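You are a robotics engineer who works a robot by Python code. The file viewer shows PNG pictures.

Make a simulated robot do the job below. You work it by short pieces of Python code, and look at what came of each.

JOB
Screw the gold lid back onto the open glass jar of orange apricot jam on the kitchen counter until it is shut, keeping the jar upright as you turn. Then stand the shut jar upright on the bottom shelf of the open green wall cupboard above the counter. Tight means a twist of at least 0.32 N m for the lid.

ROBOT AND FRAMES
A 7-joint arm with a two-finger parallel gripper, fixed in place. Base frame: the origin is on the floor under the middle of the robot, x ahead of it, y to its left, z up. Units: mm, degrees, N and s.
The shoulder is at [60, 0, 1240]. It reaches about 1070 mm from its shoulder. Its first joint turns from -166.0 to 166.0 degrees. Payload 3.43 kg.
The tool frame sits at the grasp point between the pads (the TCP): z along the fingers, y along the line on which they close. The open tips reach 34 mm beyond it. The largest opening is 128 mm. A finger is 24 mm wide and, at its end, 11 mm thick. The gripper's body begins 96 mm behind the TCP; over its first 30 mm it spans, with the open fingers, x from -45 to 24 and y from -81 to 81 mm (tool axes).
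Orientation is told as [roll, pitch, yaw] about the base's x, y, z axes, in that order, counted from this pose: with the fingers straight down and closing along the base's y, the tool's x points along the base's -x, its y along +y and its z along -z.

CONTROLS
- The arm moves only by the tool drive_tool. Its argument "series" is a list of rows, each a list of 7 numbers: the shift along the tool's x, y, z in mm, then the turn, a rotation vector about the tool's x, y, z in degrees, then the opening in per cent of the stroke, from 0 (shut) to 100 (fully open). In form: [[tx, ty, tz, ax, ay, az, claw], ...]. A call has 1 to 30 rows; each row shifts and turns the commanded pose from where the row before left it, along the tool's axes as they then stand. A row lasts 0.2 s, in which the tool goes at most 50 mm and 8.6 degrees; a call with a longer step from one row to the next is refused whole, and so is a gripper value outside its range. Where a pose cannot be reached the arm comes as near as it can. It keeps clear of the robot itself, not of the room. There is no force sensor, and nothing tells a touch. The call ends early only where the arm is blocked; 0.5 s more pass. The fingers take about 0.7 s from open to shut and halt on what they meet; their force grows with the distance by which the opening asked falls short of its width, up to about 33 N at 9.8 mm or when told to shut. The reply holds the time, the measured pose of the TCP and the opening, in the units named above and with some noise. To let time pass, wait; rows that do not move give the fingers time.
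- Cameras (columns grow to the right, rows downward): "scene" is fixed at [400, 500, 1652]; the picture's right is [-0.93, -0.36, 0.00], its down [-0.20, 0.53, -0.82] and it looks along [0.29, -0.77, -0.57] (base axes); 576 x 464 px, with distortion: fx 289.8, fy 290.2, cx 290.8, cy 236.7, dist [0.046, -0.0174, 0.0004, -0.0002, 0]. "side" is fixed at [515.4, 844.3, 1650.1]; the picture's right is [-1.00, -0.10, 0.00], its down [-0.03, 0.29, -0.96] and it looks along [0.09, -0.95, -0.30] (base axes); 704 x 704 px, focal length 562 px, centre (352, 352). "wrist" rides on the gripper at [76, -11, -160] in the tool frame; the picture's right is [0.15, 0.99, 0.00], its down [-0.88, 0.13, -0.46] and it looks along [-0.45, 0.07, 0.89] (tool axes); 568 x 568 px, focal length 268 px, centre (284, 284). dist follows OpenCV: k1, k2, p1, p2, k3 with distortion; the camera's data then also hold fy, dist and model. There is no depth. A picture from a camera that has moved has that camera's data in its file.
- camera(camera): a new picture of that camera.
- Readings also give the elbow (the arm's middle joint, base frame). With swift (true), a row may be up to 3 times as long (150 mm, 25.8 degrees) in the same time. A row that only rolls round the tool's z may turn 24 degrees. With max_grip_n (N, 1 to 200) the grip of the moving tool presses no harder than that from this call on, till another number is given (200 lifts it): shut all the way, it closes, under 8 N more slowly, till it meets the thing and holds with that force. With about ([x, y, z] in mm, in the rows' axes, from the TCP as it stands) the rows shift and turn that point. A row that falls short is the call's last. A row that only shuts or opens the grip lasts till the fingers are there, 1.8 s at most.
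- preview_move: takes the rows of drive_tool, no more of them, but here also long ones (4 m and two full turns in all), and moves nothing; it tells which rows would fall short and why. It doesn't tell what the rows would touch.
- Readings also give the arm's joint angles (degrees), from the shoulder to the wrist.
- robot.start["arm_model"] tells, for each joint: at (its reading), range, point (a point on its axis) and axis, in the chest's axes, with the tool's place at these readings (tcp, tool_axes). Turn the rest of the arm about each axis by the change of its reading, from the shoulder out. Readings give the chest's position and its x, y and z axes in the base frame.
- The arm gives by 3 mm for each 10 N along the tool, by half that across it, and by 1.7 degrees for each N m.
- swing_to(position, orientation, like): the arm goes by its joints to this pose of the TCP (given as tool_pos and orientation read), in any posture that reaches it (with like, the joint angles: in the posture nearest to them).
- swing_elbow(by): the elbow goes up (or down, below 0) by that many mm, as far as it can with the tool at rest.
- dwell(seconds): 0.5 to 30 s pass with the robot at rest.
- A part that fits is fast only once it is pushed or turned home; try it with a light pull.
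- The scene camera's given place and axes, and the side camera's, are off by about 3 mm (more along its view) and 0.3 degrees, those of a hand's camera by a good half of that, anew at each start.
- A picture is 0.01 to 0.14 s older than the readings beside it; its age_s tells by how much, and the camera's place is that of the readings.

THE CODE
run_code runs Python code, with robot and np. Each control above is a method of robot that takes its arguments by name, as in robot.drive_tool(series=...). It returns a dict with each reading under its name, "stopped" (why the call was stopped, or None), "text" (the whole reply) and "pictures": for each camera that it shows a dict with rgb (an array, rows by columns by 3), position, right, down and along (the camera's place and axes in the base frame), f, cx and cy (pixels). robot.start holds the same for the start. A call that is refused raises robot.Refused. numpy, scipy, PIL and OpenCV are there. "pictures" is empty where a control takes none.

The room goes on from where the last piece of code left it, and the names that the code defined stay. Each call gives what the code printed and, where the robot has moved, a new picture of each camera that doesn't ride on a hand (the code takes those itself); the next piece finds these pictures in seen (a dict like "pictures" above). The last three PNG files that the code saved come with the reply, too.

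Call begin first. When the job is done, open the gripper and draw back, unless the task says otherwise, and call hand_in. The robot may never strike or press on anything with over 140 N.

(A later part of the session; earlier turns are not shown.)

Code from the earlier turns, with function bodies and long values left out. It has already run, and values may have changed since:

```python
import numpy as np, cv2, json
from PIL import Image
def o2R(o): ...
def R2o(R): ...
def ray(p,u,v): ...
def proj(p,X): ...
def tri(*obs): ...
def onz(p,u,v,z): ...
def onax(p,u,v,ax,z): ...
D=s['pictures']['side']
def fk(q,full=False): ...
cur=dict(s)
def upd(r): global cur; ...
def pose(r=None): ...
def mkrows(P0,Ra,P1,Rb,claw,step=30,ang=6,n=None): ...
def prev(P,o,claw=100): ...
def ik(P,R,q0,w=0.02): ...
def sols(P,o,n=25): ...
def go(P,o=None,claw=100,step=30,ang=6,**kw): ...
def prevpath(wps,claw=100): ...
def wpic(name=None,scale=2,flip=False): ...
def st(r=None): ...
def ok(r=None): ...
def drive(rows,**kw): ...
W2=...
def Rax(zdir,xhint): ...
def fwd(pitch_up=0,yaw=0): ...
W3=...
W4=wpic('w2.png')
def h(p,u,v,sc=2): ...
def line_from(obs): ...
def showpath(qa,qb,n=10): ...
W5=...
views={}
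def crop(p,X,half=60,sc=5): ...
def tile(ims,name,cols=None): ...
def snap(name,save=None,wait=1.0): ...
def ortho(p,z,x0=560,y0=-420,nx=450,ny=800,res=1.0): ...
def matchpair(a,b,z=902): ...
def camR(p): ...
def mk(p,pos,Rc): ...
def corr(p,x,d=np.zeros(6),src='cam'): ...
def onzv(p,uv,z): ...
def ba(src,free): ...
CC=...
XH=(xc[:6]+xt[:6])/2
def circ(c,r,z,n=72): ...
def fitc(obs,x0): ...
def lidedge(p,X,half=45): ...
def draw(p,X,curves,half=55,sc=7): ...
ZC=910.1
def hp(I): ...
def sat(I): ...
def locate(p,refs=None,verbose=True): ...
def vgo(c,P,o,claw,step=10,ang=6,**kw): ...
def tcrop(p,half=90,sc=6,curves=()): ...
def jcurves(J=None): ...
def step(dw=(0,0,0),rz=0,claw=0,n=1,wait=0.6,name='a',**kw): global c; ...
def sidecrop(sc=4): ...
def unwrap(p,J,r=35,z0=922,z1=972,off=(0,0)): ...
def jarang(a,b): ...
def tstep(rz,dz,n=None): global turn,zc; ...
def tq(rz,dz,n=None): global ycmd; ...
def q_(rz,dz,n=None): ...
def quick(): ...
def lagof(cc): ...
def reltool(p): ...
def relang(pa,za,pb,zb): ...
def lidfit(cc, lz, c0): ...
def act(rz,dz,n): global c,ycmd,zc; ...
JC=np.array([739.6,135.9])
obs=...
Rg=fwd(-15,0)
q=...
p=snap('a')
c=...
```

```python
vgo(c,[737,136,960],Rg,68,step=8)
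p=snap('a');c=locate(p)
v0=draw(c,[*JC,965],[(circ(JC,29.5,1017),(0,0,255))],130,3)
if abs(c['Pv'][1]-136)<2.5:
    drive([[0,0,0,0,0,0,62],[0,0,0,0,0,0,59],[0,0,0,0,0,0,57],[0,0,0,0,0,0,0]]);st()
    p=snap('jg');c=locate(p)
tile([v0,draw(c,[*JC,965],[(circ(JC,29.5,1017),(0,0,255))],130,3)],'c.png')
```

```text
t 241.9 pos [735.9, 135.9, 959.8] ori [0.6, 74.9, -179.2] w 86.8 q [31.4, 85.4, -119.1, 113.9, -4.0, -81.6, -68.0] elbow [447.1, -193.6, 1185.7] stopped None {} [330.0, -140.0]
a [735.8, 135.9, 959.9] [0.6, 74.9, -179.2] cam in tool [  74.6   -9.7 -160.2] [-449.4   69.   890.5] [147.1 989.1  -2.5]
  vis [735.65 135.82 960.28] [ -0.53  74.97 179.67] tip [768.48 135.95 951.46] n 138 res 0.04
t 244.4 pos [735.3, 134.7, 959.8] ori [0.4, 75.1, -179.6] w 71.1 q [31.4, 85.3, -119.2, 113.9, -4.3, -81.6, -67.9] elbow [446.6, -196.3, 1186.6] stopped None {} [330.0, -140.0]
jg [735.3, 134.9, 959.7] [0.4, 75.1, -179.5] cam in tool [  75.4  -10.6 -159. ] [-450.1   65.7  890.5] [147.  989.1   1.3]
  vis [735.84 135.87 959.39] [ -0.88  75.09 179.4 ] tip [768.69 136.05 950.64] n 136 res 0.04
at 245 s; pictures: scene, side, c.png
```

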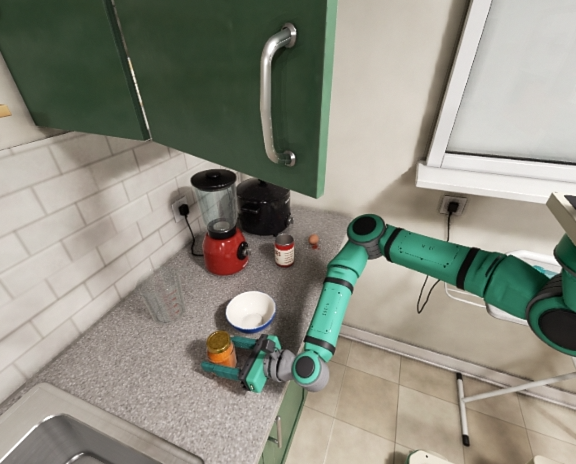

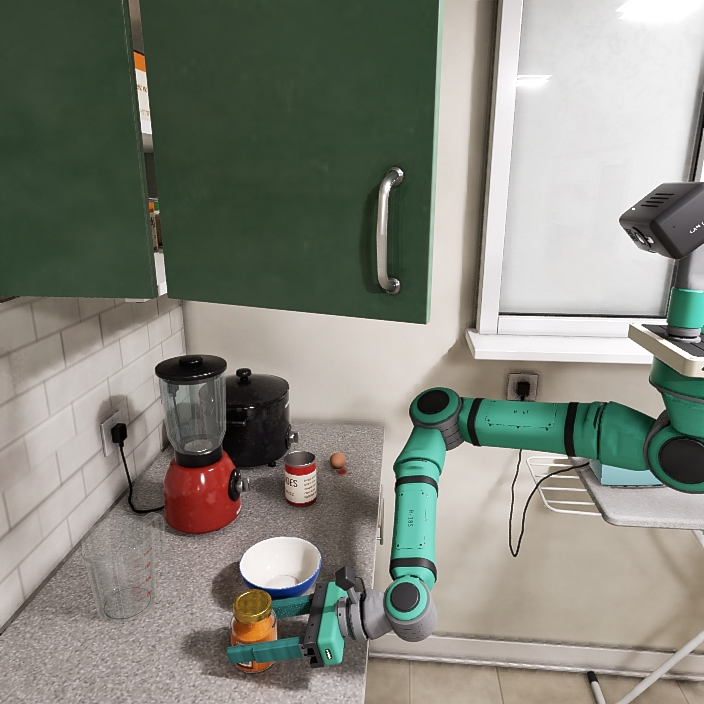

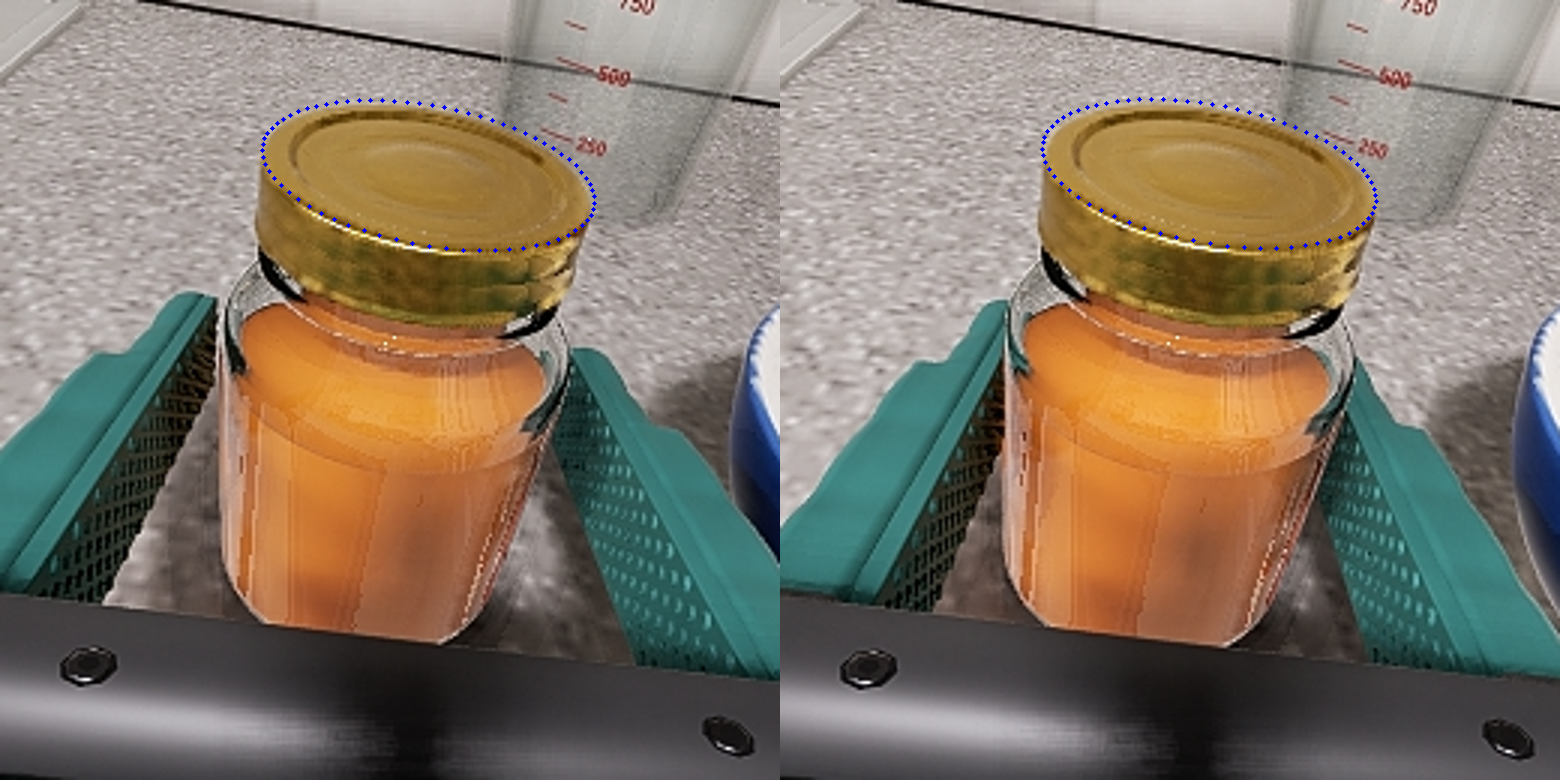

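```python
go([736,136,1000],Rg,claw=0,step=10)
go([736,136,1100],Rg,claw=0,step=20)
p=snap('a')
if ok() and abs(cur['gripper_width']-71.1)<1:
    go([740,-120,1200],Rg,claw=0,step=20)
    p=snap('a')
    prevpath([([750,-130,1590],Rg),([955,-130,1590],Rg),([955,-130,1545],Rg)],claw=0)
tile([tcrop(views['jg'],130,3),tcrop(views['a'],130,3)],'c.png')
```

```text
t 246.9 pos [737.3, 136.8, 1000.1] ori [-0.3, 75.0, 179.4] w 71.1 q [31.8, 88.3, -115.8, 116.4, -0.2, -82.6, -69.8] elbow [446.9, -198.2, 1208.5] stopped None {} [330.0, -140.0]
t 248.3 pos [734.9, 137.3, 1099.7] ori [-0.3, 75.1, -179.8] w 71.1 q [33.8, 96.8, -107.4, 121.2, 10.5, -82.3, -73.8] elbow [441.1, -207.3, 1282.2] stopped None {} [340.0, -60.0]
a [735.0, 137.3, 1099.4] [-0.3, 75.1, 180.1] cam in tool [  75.8  -11.8 -158.5] [-451.3   68.2  889.8] [145.8 989.3  -1.8]
t 252.5 pos [737.7, -122.0, 1199.5] ori [0.5, 74.7, -179.8] w 71.1 q [68.7, 107.5, -98.6, 124.2, 17.2, -50.8, -82.1] elbow [249.9, -375.6, 1362.5] stopped None {} [360.0, -30.0]
a [737.8, -121.6, 1199.3] [0.4, 74.5, -179.8] cam in tool [  76.2   -9.4 -159.2] [-448.    68.8  891.4] [147.1 989.2  -2.3]
12 every row is in reach
at 253 s; pictures: scene, side, c.png
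```

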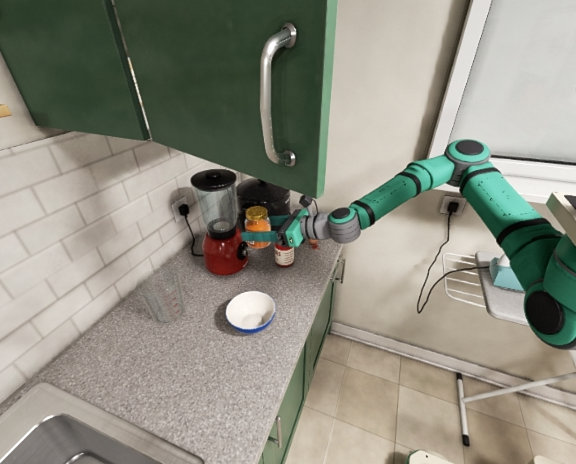

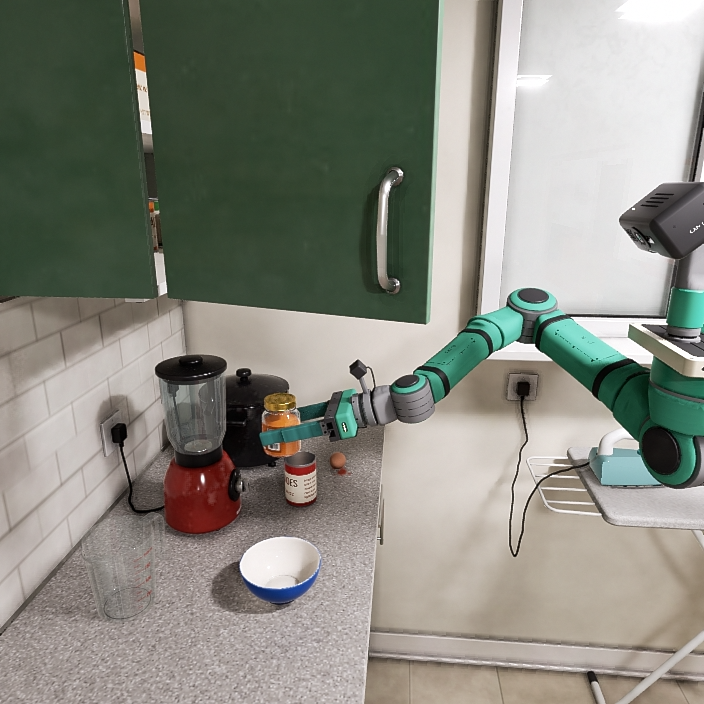

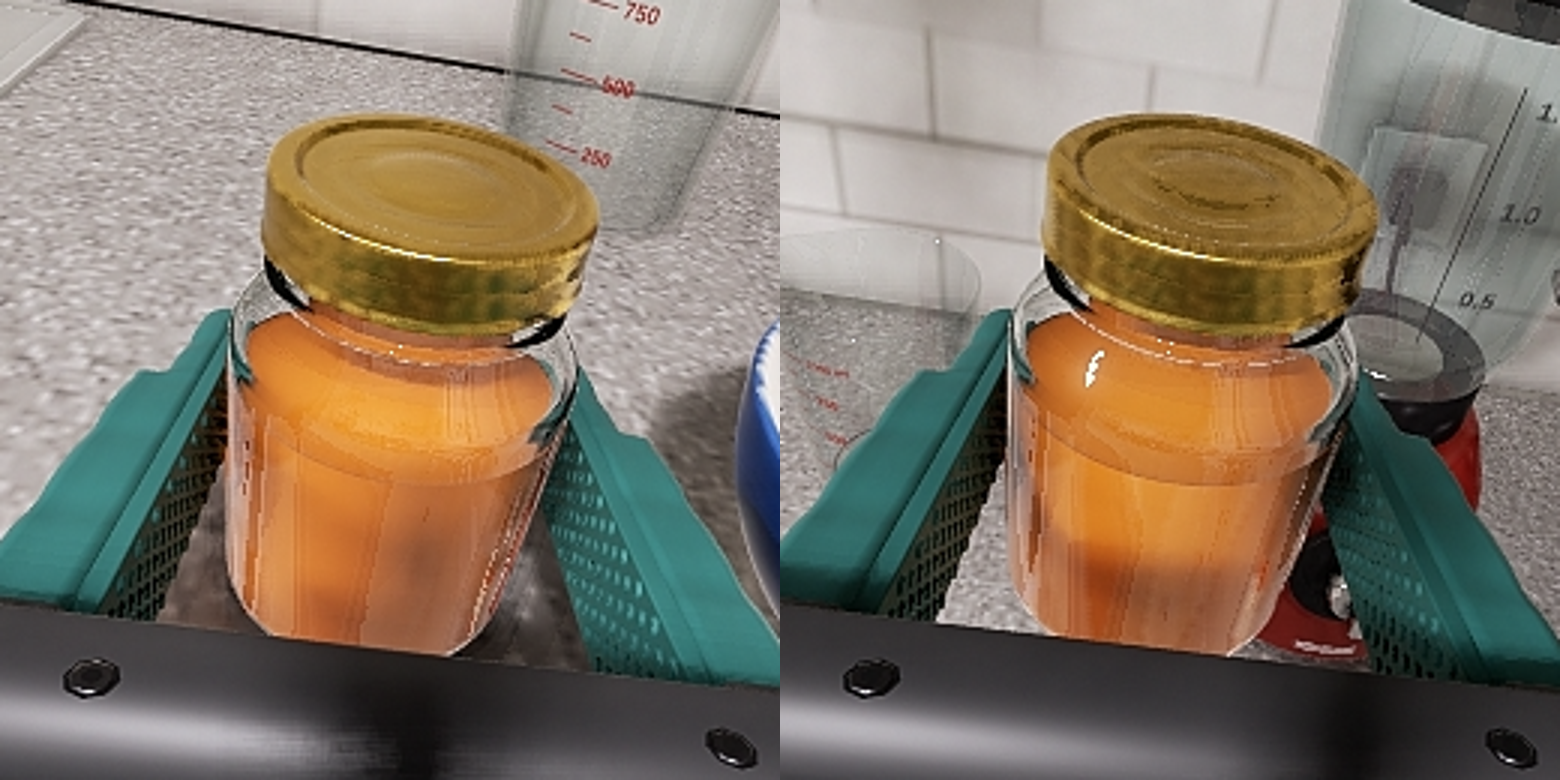

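```python
go([745,-130,1400],Rg,claw=0,step=20)
if ok() and cur['elbow'][1]<-100:
    go([760,-130,1582],Rg,claw=0,step=20)
p=snap('c1','w1.png')
```

```text
t 256.0 pos [747.5, -130.0, 1402.9] ori [-0.3, 75.2, 179.5] w 71.1 q [69.8, 108.8, -72.0, 113.9, 50.1, -53.9, -112.8] elbow [235.0, -368.3, 1391.4] stopped None {} [360.0, -30.0]
t 258.3 pos [757.3, -130.3, 1578.9] ori [1.1, 75.3, -178.9] w 71.1 q [59.3, 111.8, -54.5, 93.3, 64.8, -66.2, -135.9] elbow [289.9, -324.6, 1422.3] stopped None {} [360.0, -30.0]
c1 [757.0, -130.4, 1579.1] [1.0, 75.2, -179.1] cam in tool [  76.5  -10.6 -158.8] [-449.    65.   891.2] [146.8 989.2   1.9]
at 259 s; pictures: scene, side, w1.png
```

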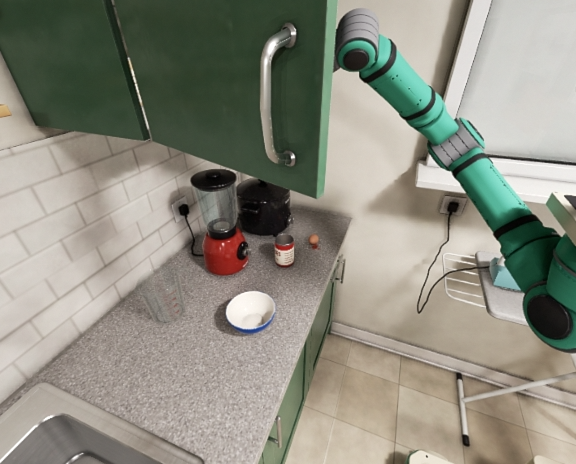

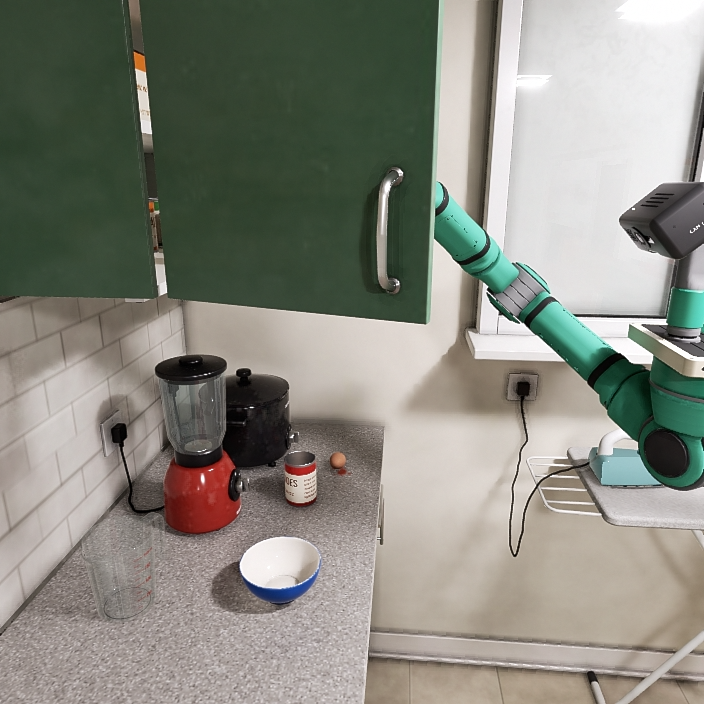

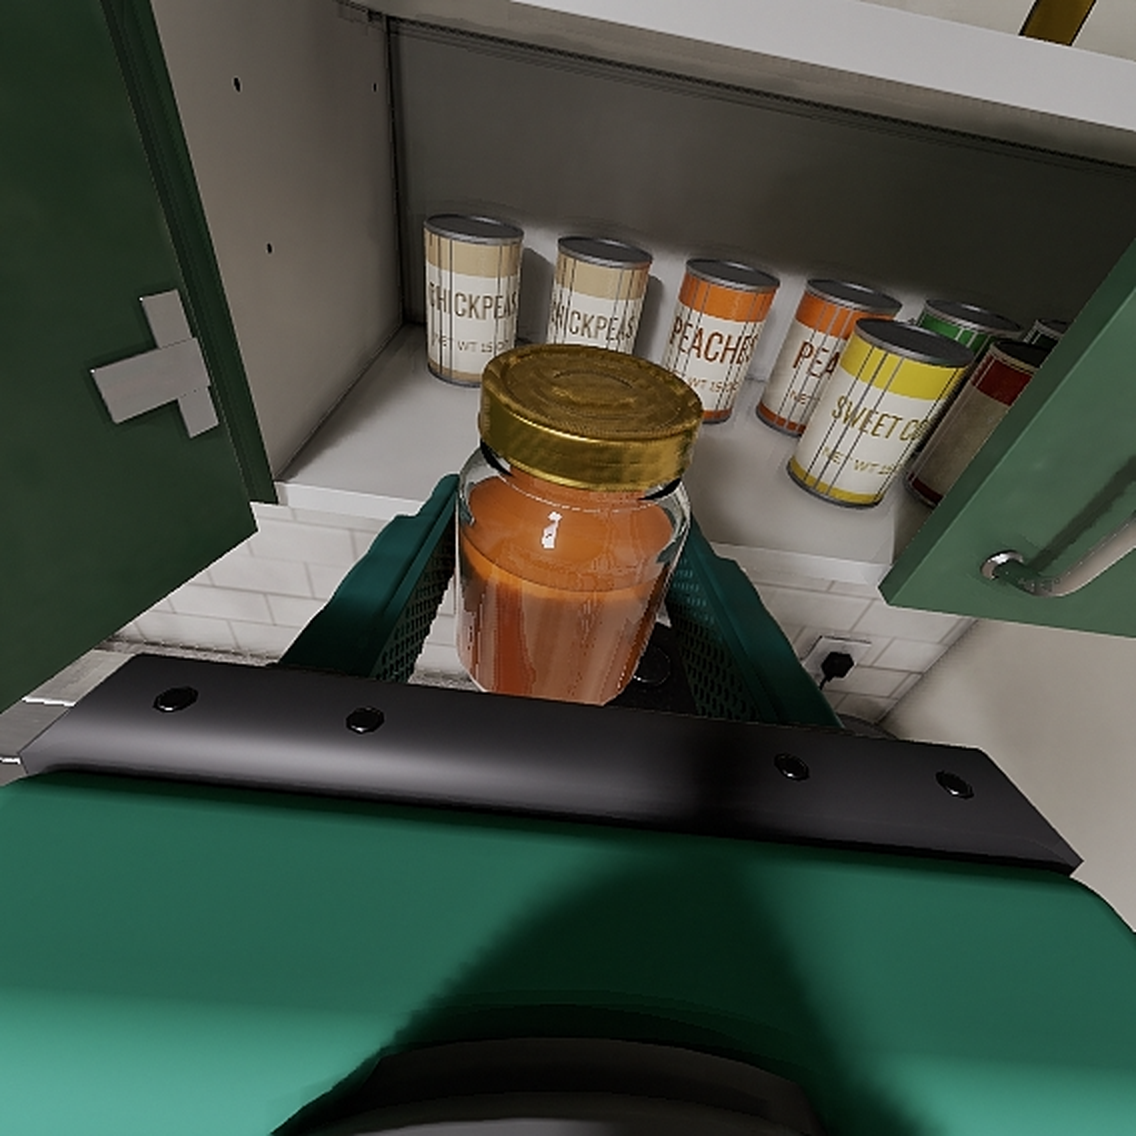

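```python
W6=corr(views['c1'],XH);W3c,W4c,W2c=[corr(w,XH) for w in(W3,W4,W2)]
print('shelf top front edge',line_from([(W3c,(390,537),(720,582)),(W4c,(397,488),(722,525)),(W2c,(430,542),(720,577)),(W6,(285,483),(880,566))]))
print('shelf top front edge',line_from([(W4c,(397,488),(722,525)),(W2c,(430,542),(720,577)),(W6,(285,483),(880,566))]))
print('upper shelf lower edge',line_from([(W3c,(273,167),(865,279)),(W4c,(396,111),(958,244)),(W6,(520,2),(1130,132))]))
print('chick1',tri(h(W3c,438,383),h(W4c,498,363),h(W6,473,228)))
print('chick2',tri(h(W3c,538,397),h(W4c,596,378),h(W6,605,251)))
print('corn',tri(h(W3c,761,434),h(W4c,833,404),h(W6,914,341)))
print('corn base front',onz(*h(W6,840,505),1498),'chick1 base front',onz(*h(W6,462,385),1498))
```

```text
shelf top front edge [(np.float64(886.3), 0, np.float64(1497.2)), (np.float64(884.5), -300, np.float64(1500.7))]
shelf top front edge [(np.float64(886.0), 0, np.float64(1496.7)), (np.float64(884.6), -300, np.float64(1500.9))]
upper shelf lower edge [(np.float64(898.4), 0, np.float64(1714.5)), (np.float64(897.7), -300, np.float64(1714.0))]
chick1 (array([1079.9,  -43.4, 1607.5]), [1.4, 0.6, 0.9])
chick2 (array([1078.9, -142.3, 1609. ]), [0.3, 0.2, 0.3])
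corn (array([ 978.2, -338. , 1608.6]), [1.0, 0.7, 0.8])
corn base front [ 956.3 -338.3 1498. ] chick1 base front [1056.5  -42.4 1498. ]
at 259 s; pictures: none, as the robot has not moved
```

```python
go([830,-130,1567],Rg,claw=0,step=15)
if ok(): go([961,-130,1566],Rg,claw=0,step=12)
p=snap('c2','w1.png')
```

```text
t 260.8 pos [831.7, -130.0, 1567.2] ori [-1.2, 75.0, 179.4] w 71.1 q [51.3, 110.3, -58.6, 81.6, 62.7, -62.0, -141.4] elbow [336.1, -290.8, 1408.2] stopped None {} [360.0, -30.0]
t 263.4 pos [958.5, -129.3, 1565.8] ori [0.2, 75.0, -179.9] w 71.1 q [32.9, 110.9, -63.2, 49.6, 63.0, -53.2, -157.9] elbow [413.3, -187.4, 1411.1] stopped None {} [360.0, -10.0]
c2 [958.8, -129.9, 1565.8] [0.3, 75.0, -179.8] cam in tool [  75.9  -10.3 -159. ] [-450.3   66.7  890.4] [147.1 989.1   0.2]
at 264 s; pictures: scene, side, w1.png
```

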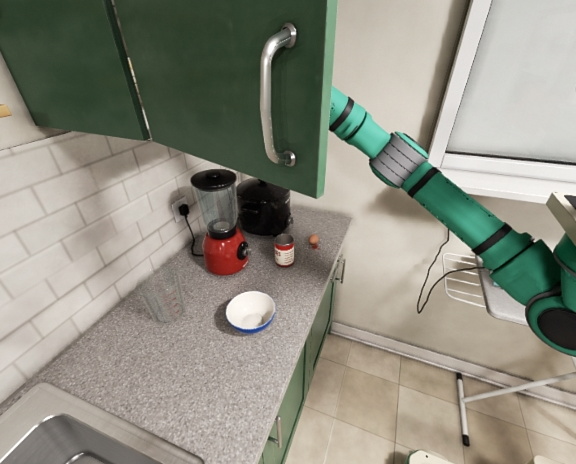

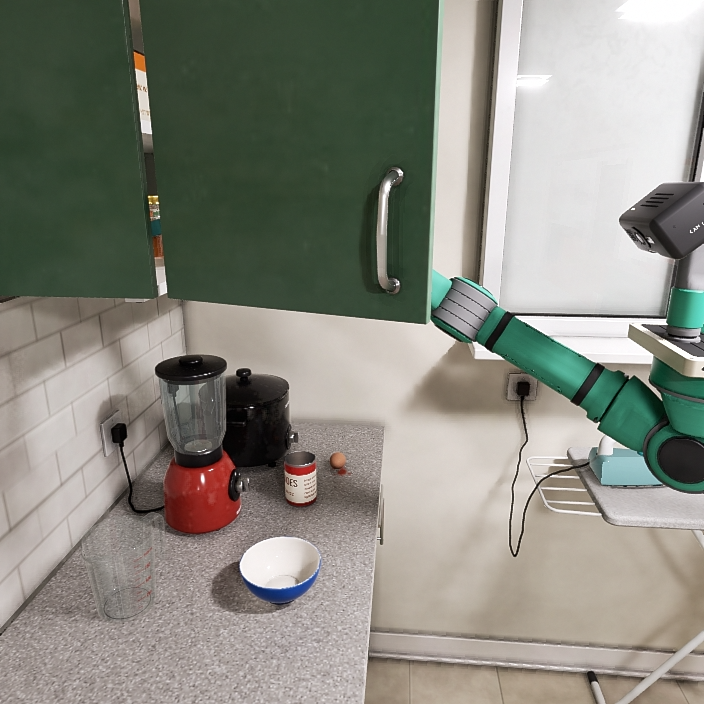

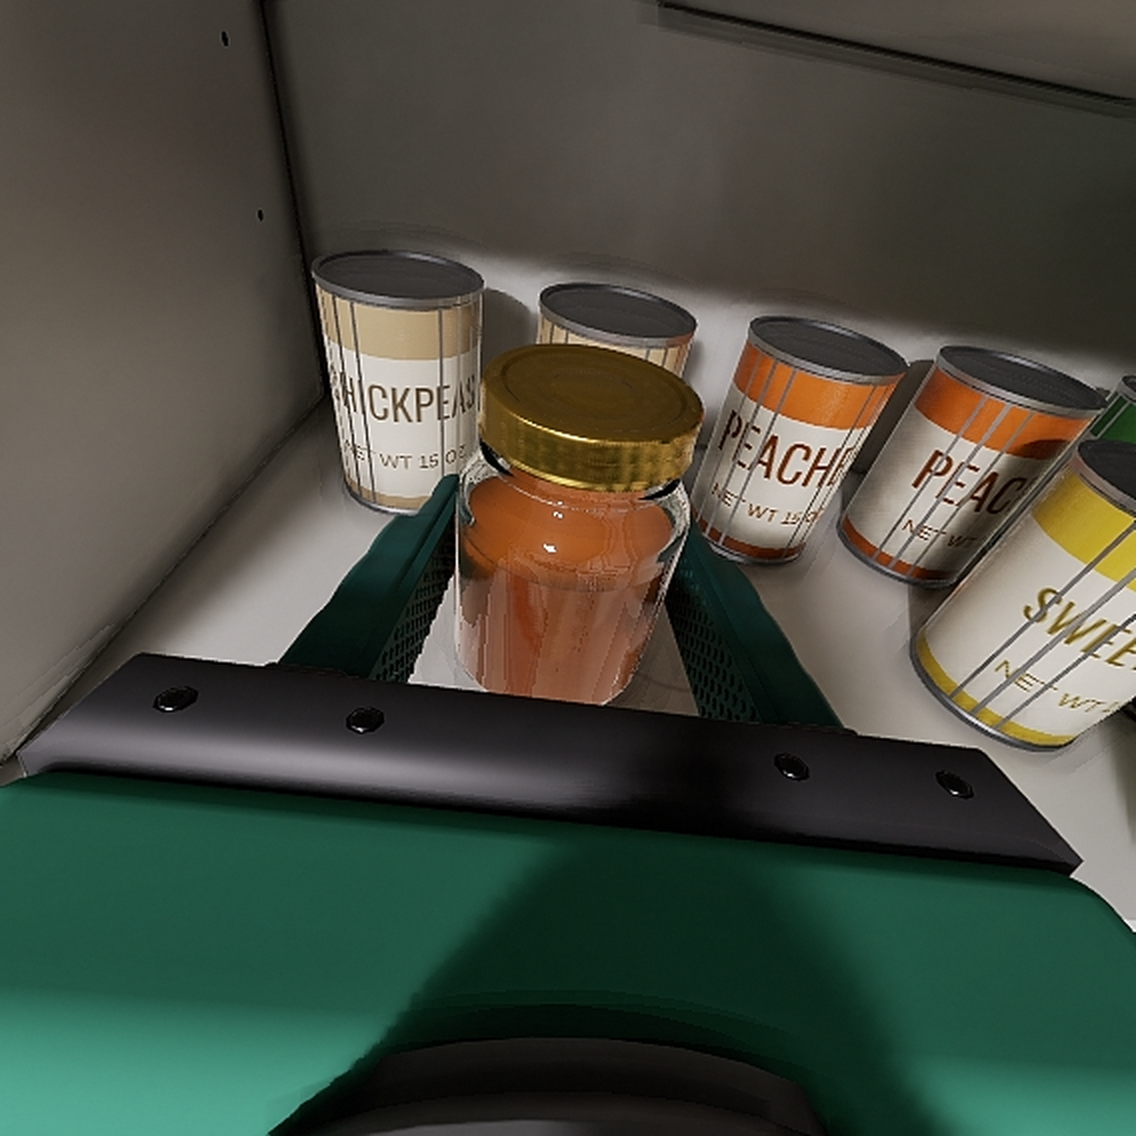

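```python
def shift(pa,pb,box):
    x0,y0,x1,y1=box
    A=cv2.cvtColor(pa['rgb'],cv2.COLOR_RGB2GRAY);B=cv2.cvtColor(pb['rgb'],cv2.COLOR_RGB2GRAY)
    m=np.zeros_like(A);m[y0:y1,x0:x1]=255
    f=cv2.goodFeaturesToTrack(A,60,0.03,4,mask=m);g,stt,_=cv2.calcOpticalFlowPyrLK(A,B,f,None,winSize=(15,15))
    return np.median((g-f)[stt[:,0]>0,0],0)
def down(d,claw=0,n=1):
    v=Rg.T@np.array([0,0,-d/n]);drive([[*map(float,v),0,0,0,claw]]*n)
    upd(robot.dwell(seconds=0.5));return quick()
pa=down(10,n=3);print(cur['tool_pos'])
for i in range(8):
    pb=down(2)
    sh=shift(pa,pb,(165,130,235,250));sj=shift(pa,pb,(245,175,350,245))
    with np.printoptions(precision=2): print(cur['tool_pos'],cur['orientation'],'cans',sh,'lid',sj)
    pa=pb
    if abs(sh[1])<0.6 and cur['tool_pos'][2]<1553: break
Image.fromarray(pb['rgb']).resize((1136,1136),Image.LANCZOS).save('w1.png')
```

```text
[960.6, -130.7, 1554.5]
[960.9, -128.4, 1553.9] [0.3, 75.0, -179.8] cans [ 0.35 -1.55] lid [0.01 0.  ]
[961.3, -129.0, 1552.1] [0.2, 75.0, -179.7] cans [ 0.13 -1.57] lid [0. 0.]
[960.4, -129.0, 1551.1] [0.2, 75.0, -179.7] cans [-0.02 -2.08] lid [-0.01 -0.02]
[959.5, -128.5, 1548.4] [0.2, 75.0, -179.7] cans [ 0.16 -2.59] lid [0.02 0.  ]
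[961.2, -130.2, 1547.2] [0.2, 75.0, -179.7] cans [ 0.19 -1.09] lid [-0.02 -0.02]
[960.8, -128.9, 1547.0] [0.3, 75.2, -179.8] cans [-0.7  -0.93] lid [-0.02 -0.  ]
[958.8, -129.8, 1547.1] [0.3, 75.2, -179.8] cans [ 0.5  -0.38] lid [-0.01 -0.01]
at 274 s; pictures: scene, side, w1.png
```

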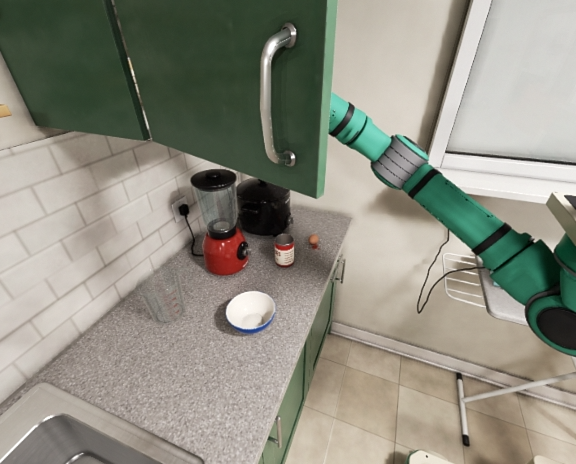

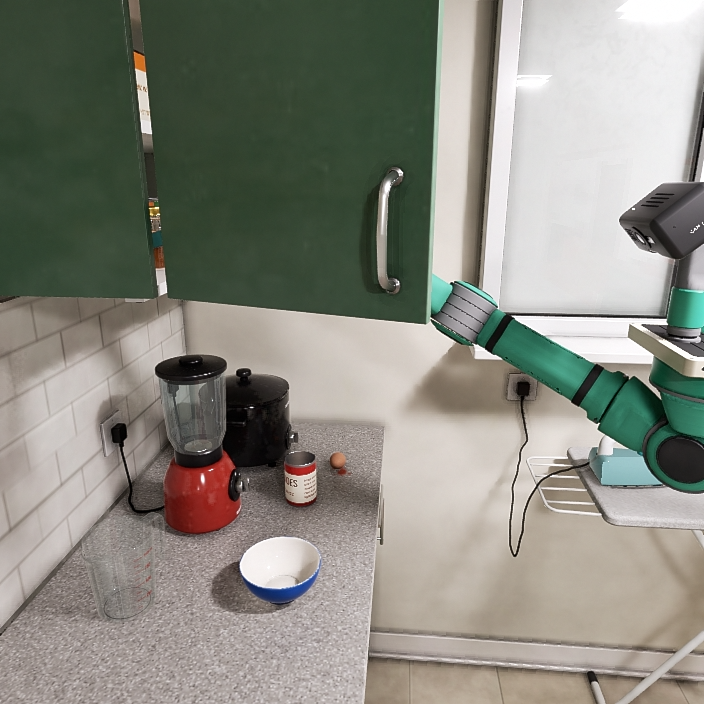

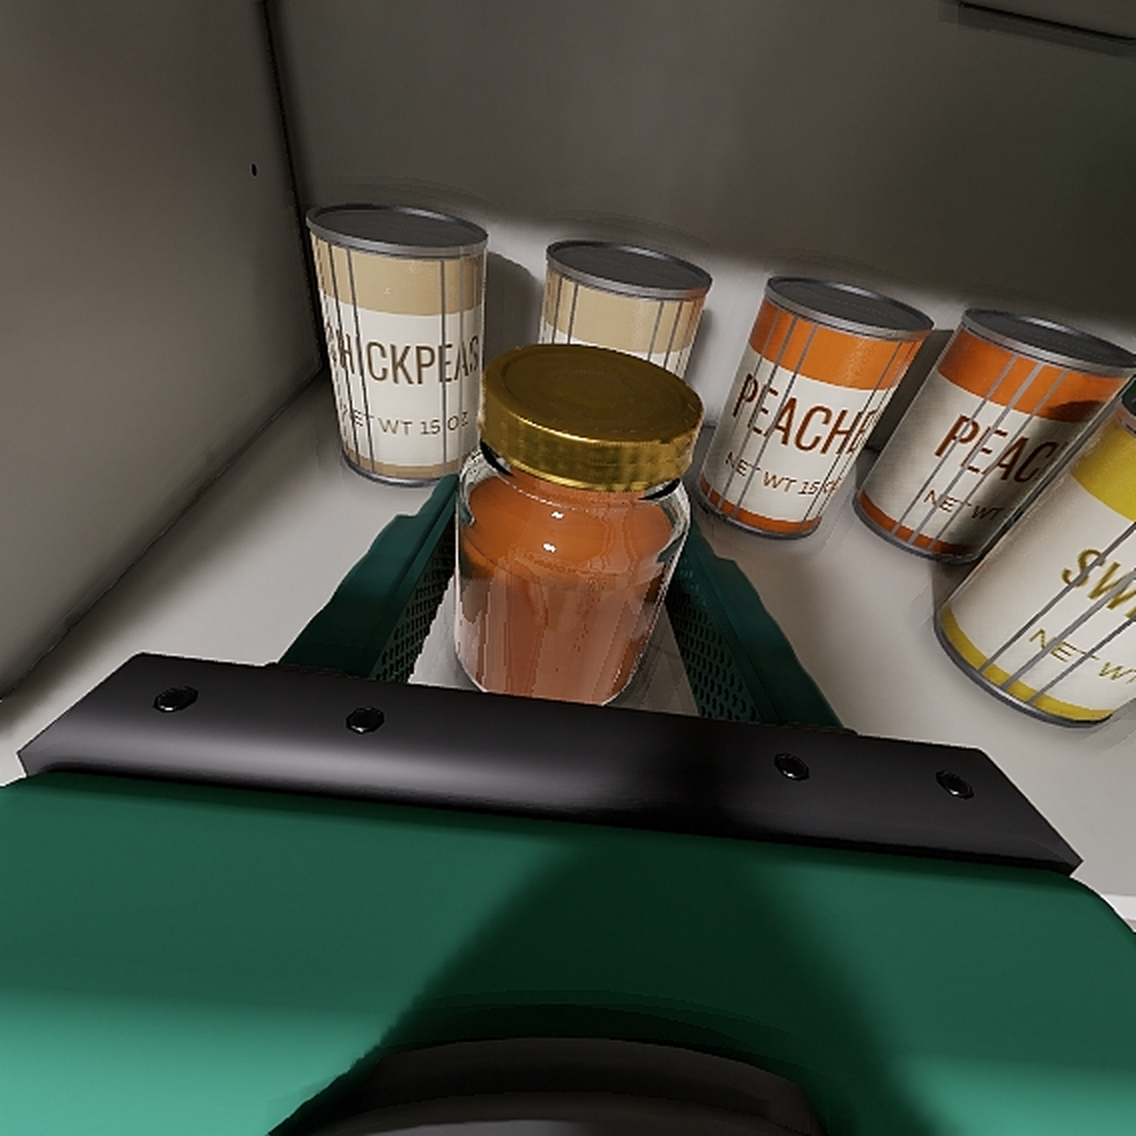

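```python
down(-3);print(cur['tool_pos'])
drive([[0,0,0,0,0,0,w] for w in(54,58,62,70,80)]);st()
upd(robot.dwell(seconds=0.7))
pa=quick()
P,R=pose()
go(P+[-110,0,15],Rg,claw=80,step=10)
p=snap('f1')
go([760,-130,1575],Rg,claw=100,step=15)
p=snap('f2','w1.png')
tile([Image.fromarray(pa['rgb']),Image.fromarray(views['f1']['rgb'])],'c.png')
```

```text
[959.2, -130.0, 1547.1]
t 276.0 pos [959.5, -127.6, 1546.2] ori [0.4, 75.2, -179.9] w 102.3 q [34.6, 109.7, -65.0, 53.5, 62.0, -52.3, -154.4] elbow [411.3, -197.7, 1400.4] stopped None {} [360.0, -20.0]
t 279.6 pos [849.6, -127.1, 1562.6] ori [1.0, 75.0, -178.9] w 102.3 q [49.4, 110.3, -60.2, 79.0, 61.9, -60.8, -142.2] elbow [347.9, -281.9, 1410.4] stopped None {} [360.0, -30.0]
f1 [849.7, -127.4, 1562.7] [1.1, 74.8, -178.8] cam in tool [  74.8  -10.1 -159.4] [-451.6   66.8  889.7] [145.8 989.3  -0.3]
t 282.3 pos [761.1, -132.9, 1573.0] ori [-1.0, 75.1, 179.1] w 127.9 q [59.2, 110.8, -54.4, 93.3, 64.6, -66.1, -136.1] elbow [291.5, -325.3, 1414.7] stopped None {} [360.0, -30.0]
f2 [761.6, -133.1, 1572.8] [-1.0, 75.0, 179.1] cam in tool [  76.1  -10.8 -160.8] [-451.6   66.5  889.7] [145.1 989.4  -0.3]
at 283 s; pictures: scene, side, w1.png, c.png
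```

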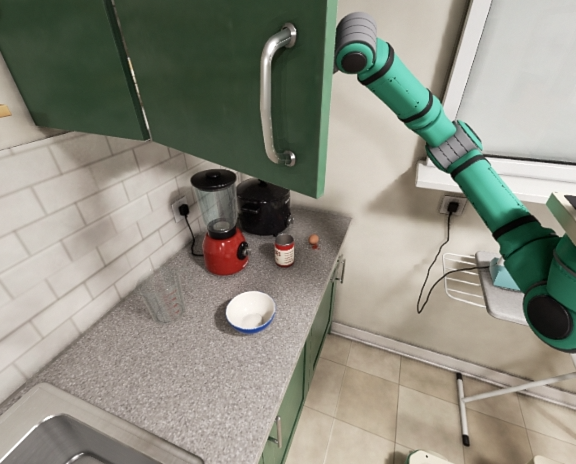

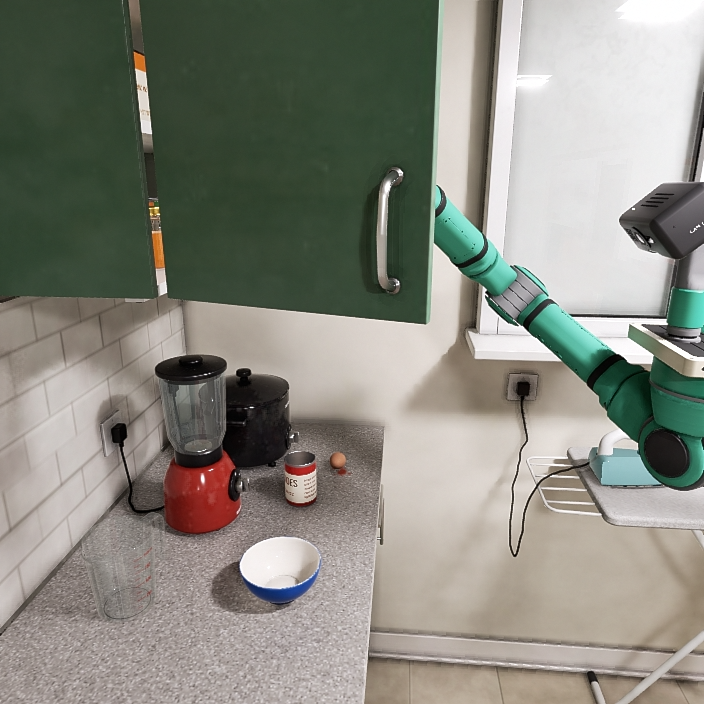

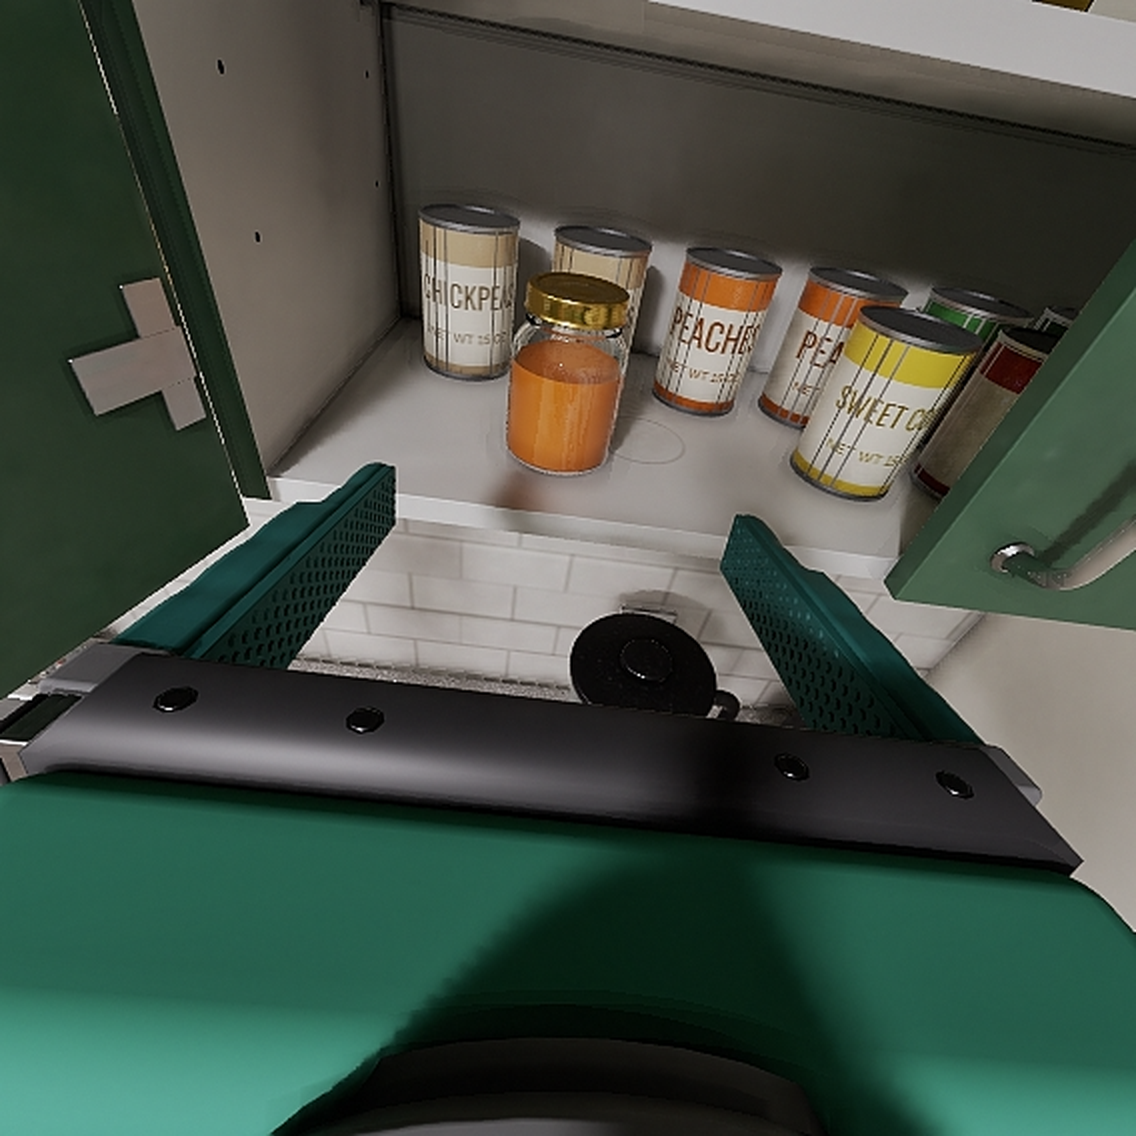

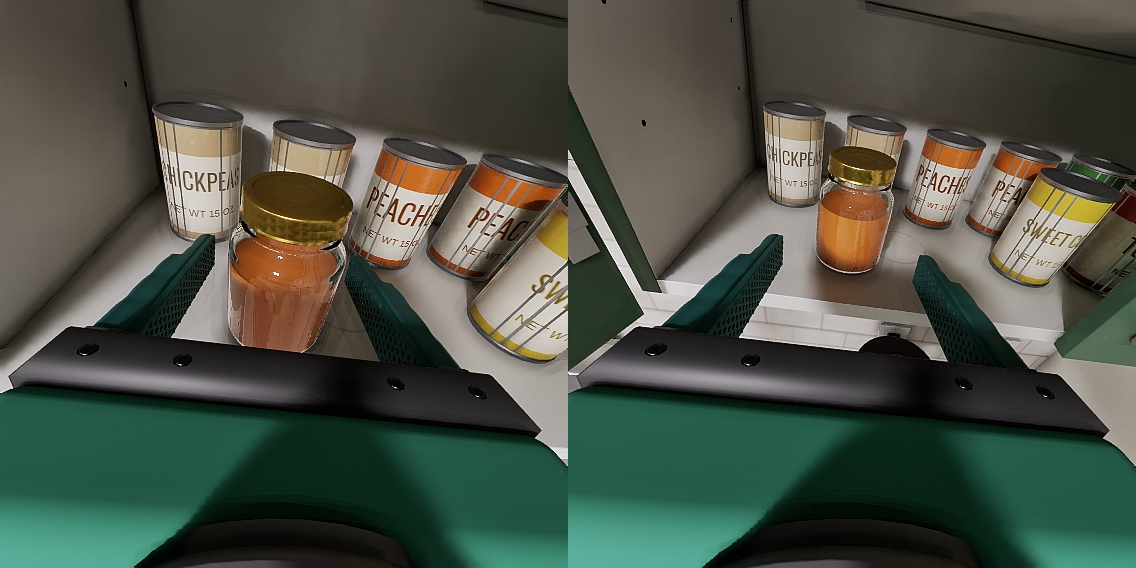

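```python
go([710,-160,1540],Rg,claw=100,step=20)
upd(robot.dwell(seconds=2))
p=snap('f3')
now=robot.camera(camera='side')['pictures']['side']
a=Image.fromarray(D['rgb'][290:704,60:460]);b=Image.fromarray(now['rgb'][290:704,60:460])
tile([a.resize((800,828),Image.LANCZOS),b.resize((800,828),Image.LANCZOS)],'s.png')
pc=corr(p,XH)
draw(pc,[963,-129,1550],[(circ([963.5,-129],35,1498),(255,0,0)),(circ([963.5,-129],29.5,1605),(0,0,255))],80,5).save('c.png')
```

```text
t 284.5 pos [709.3, -159.4, 1541.1] ori [-0.2, 74.9, 179.8] w 127.9 q [67.2, 107.1, -52.0, 104.0, 65.1, -67.0, -133.8] elbow [248.4, -364.8, 1389.9] stopped None {} [360.0, -40.0]
f3 [709.6, -159.6, 1541.2] [-0.2, 74.9, 179.8] cam in tool [  75.7  -10.9 -158.4] [-449.9   66.1  890.6] [146.5 989.3   0.6]
at 287 s; pictures: scene, side, s.png, c.png
```

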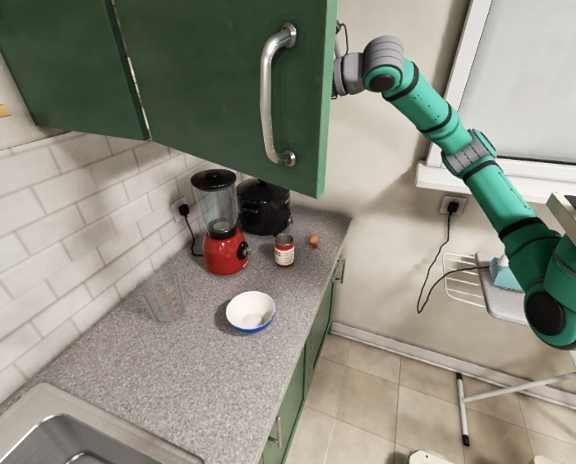

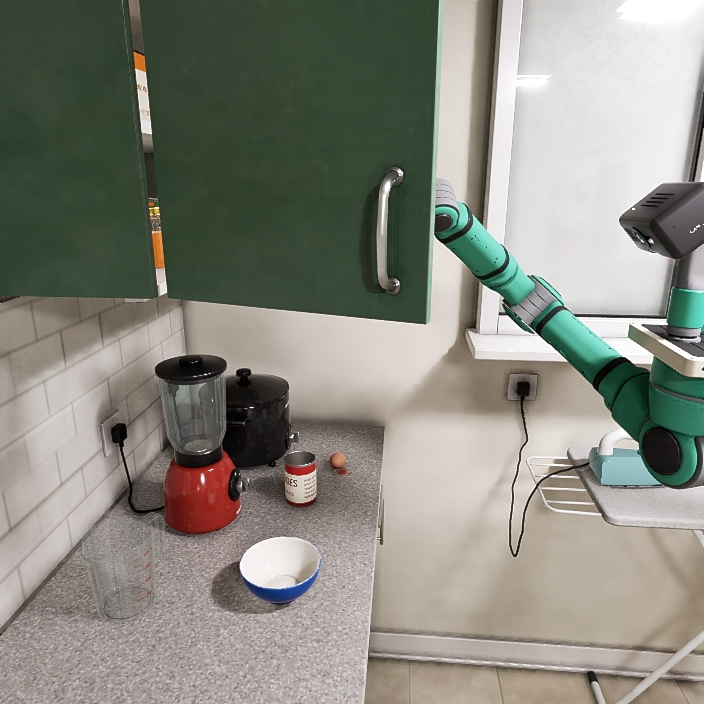

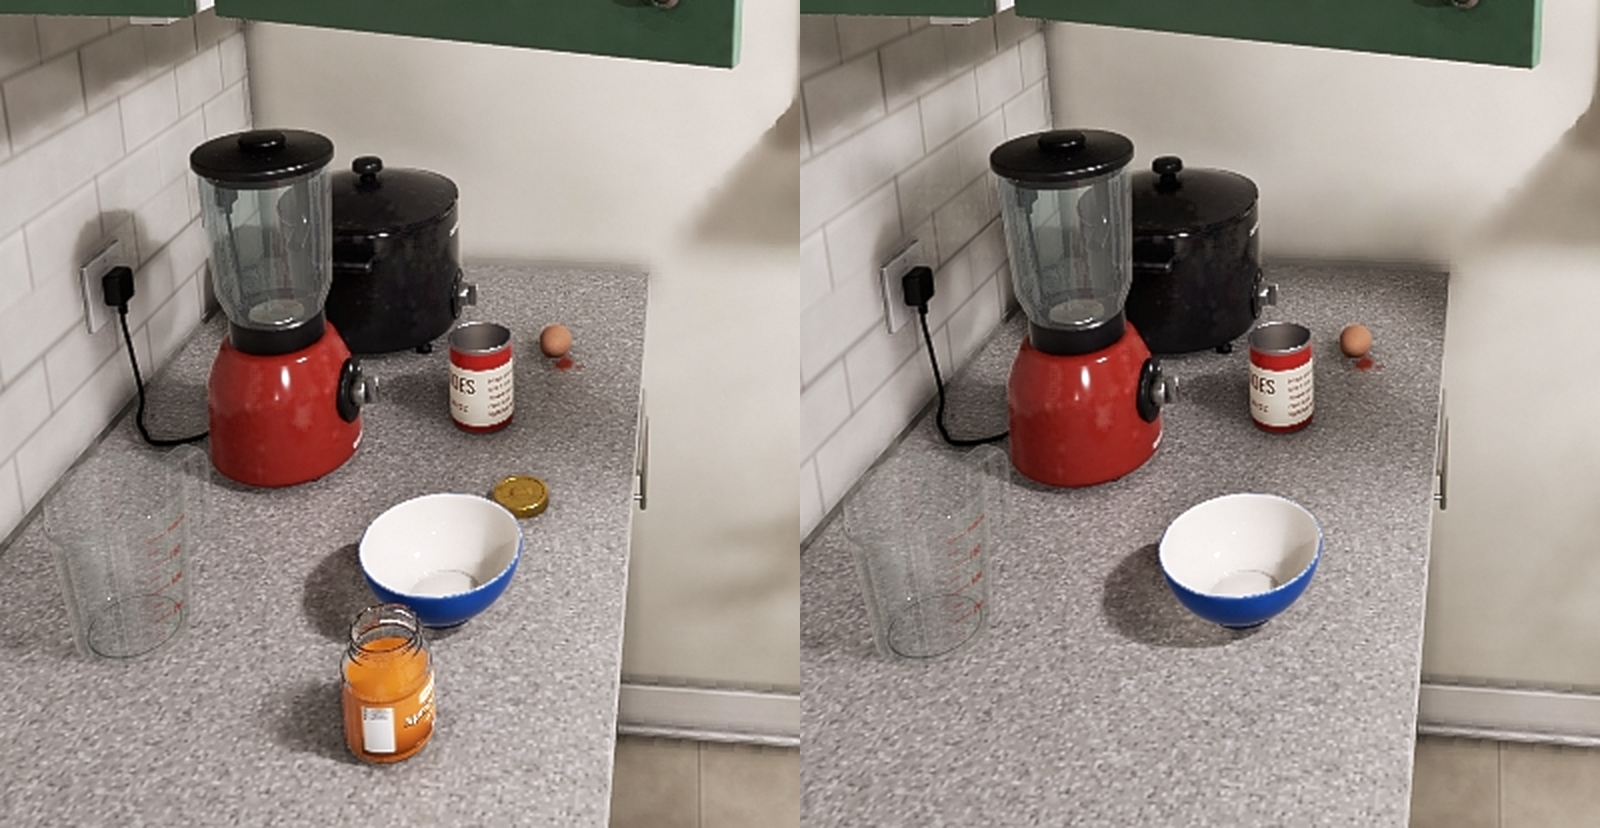

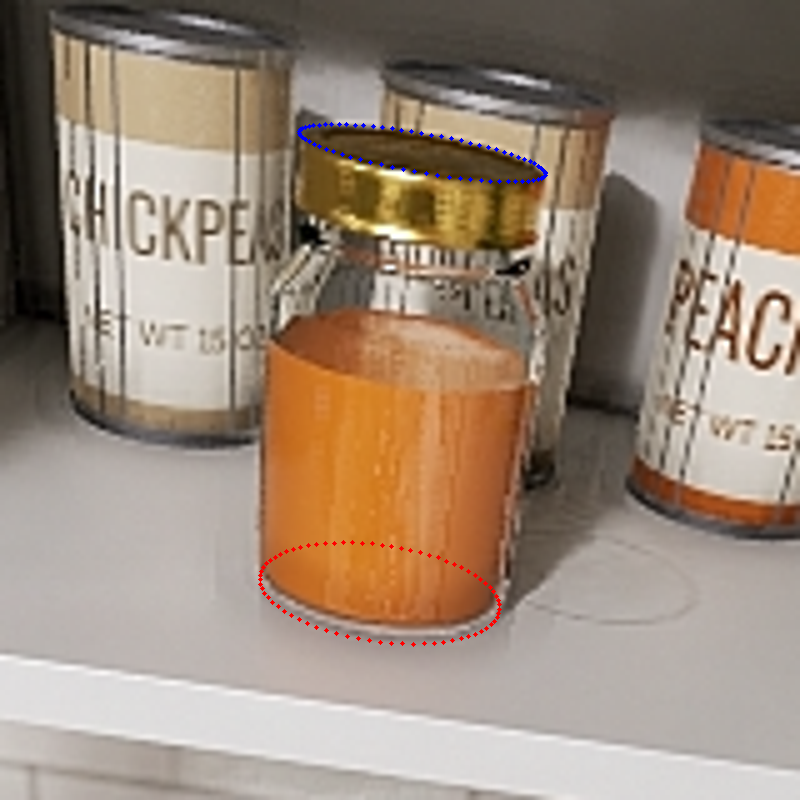

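Request:
hand_in()

```text
Handed in.
```

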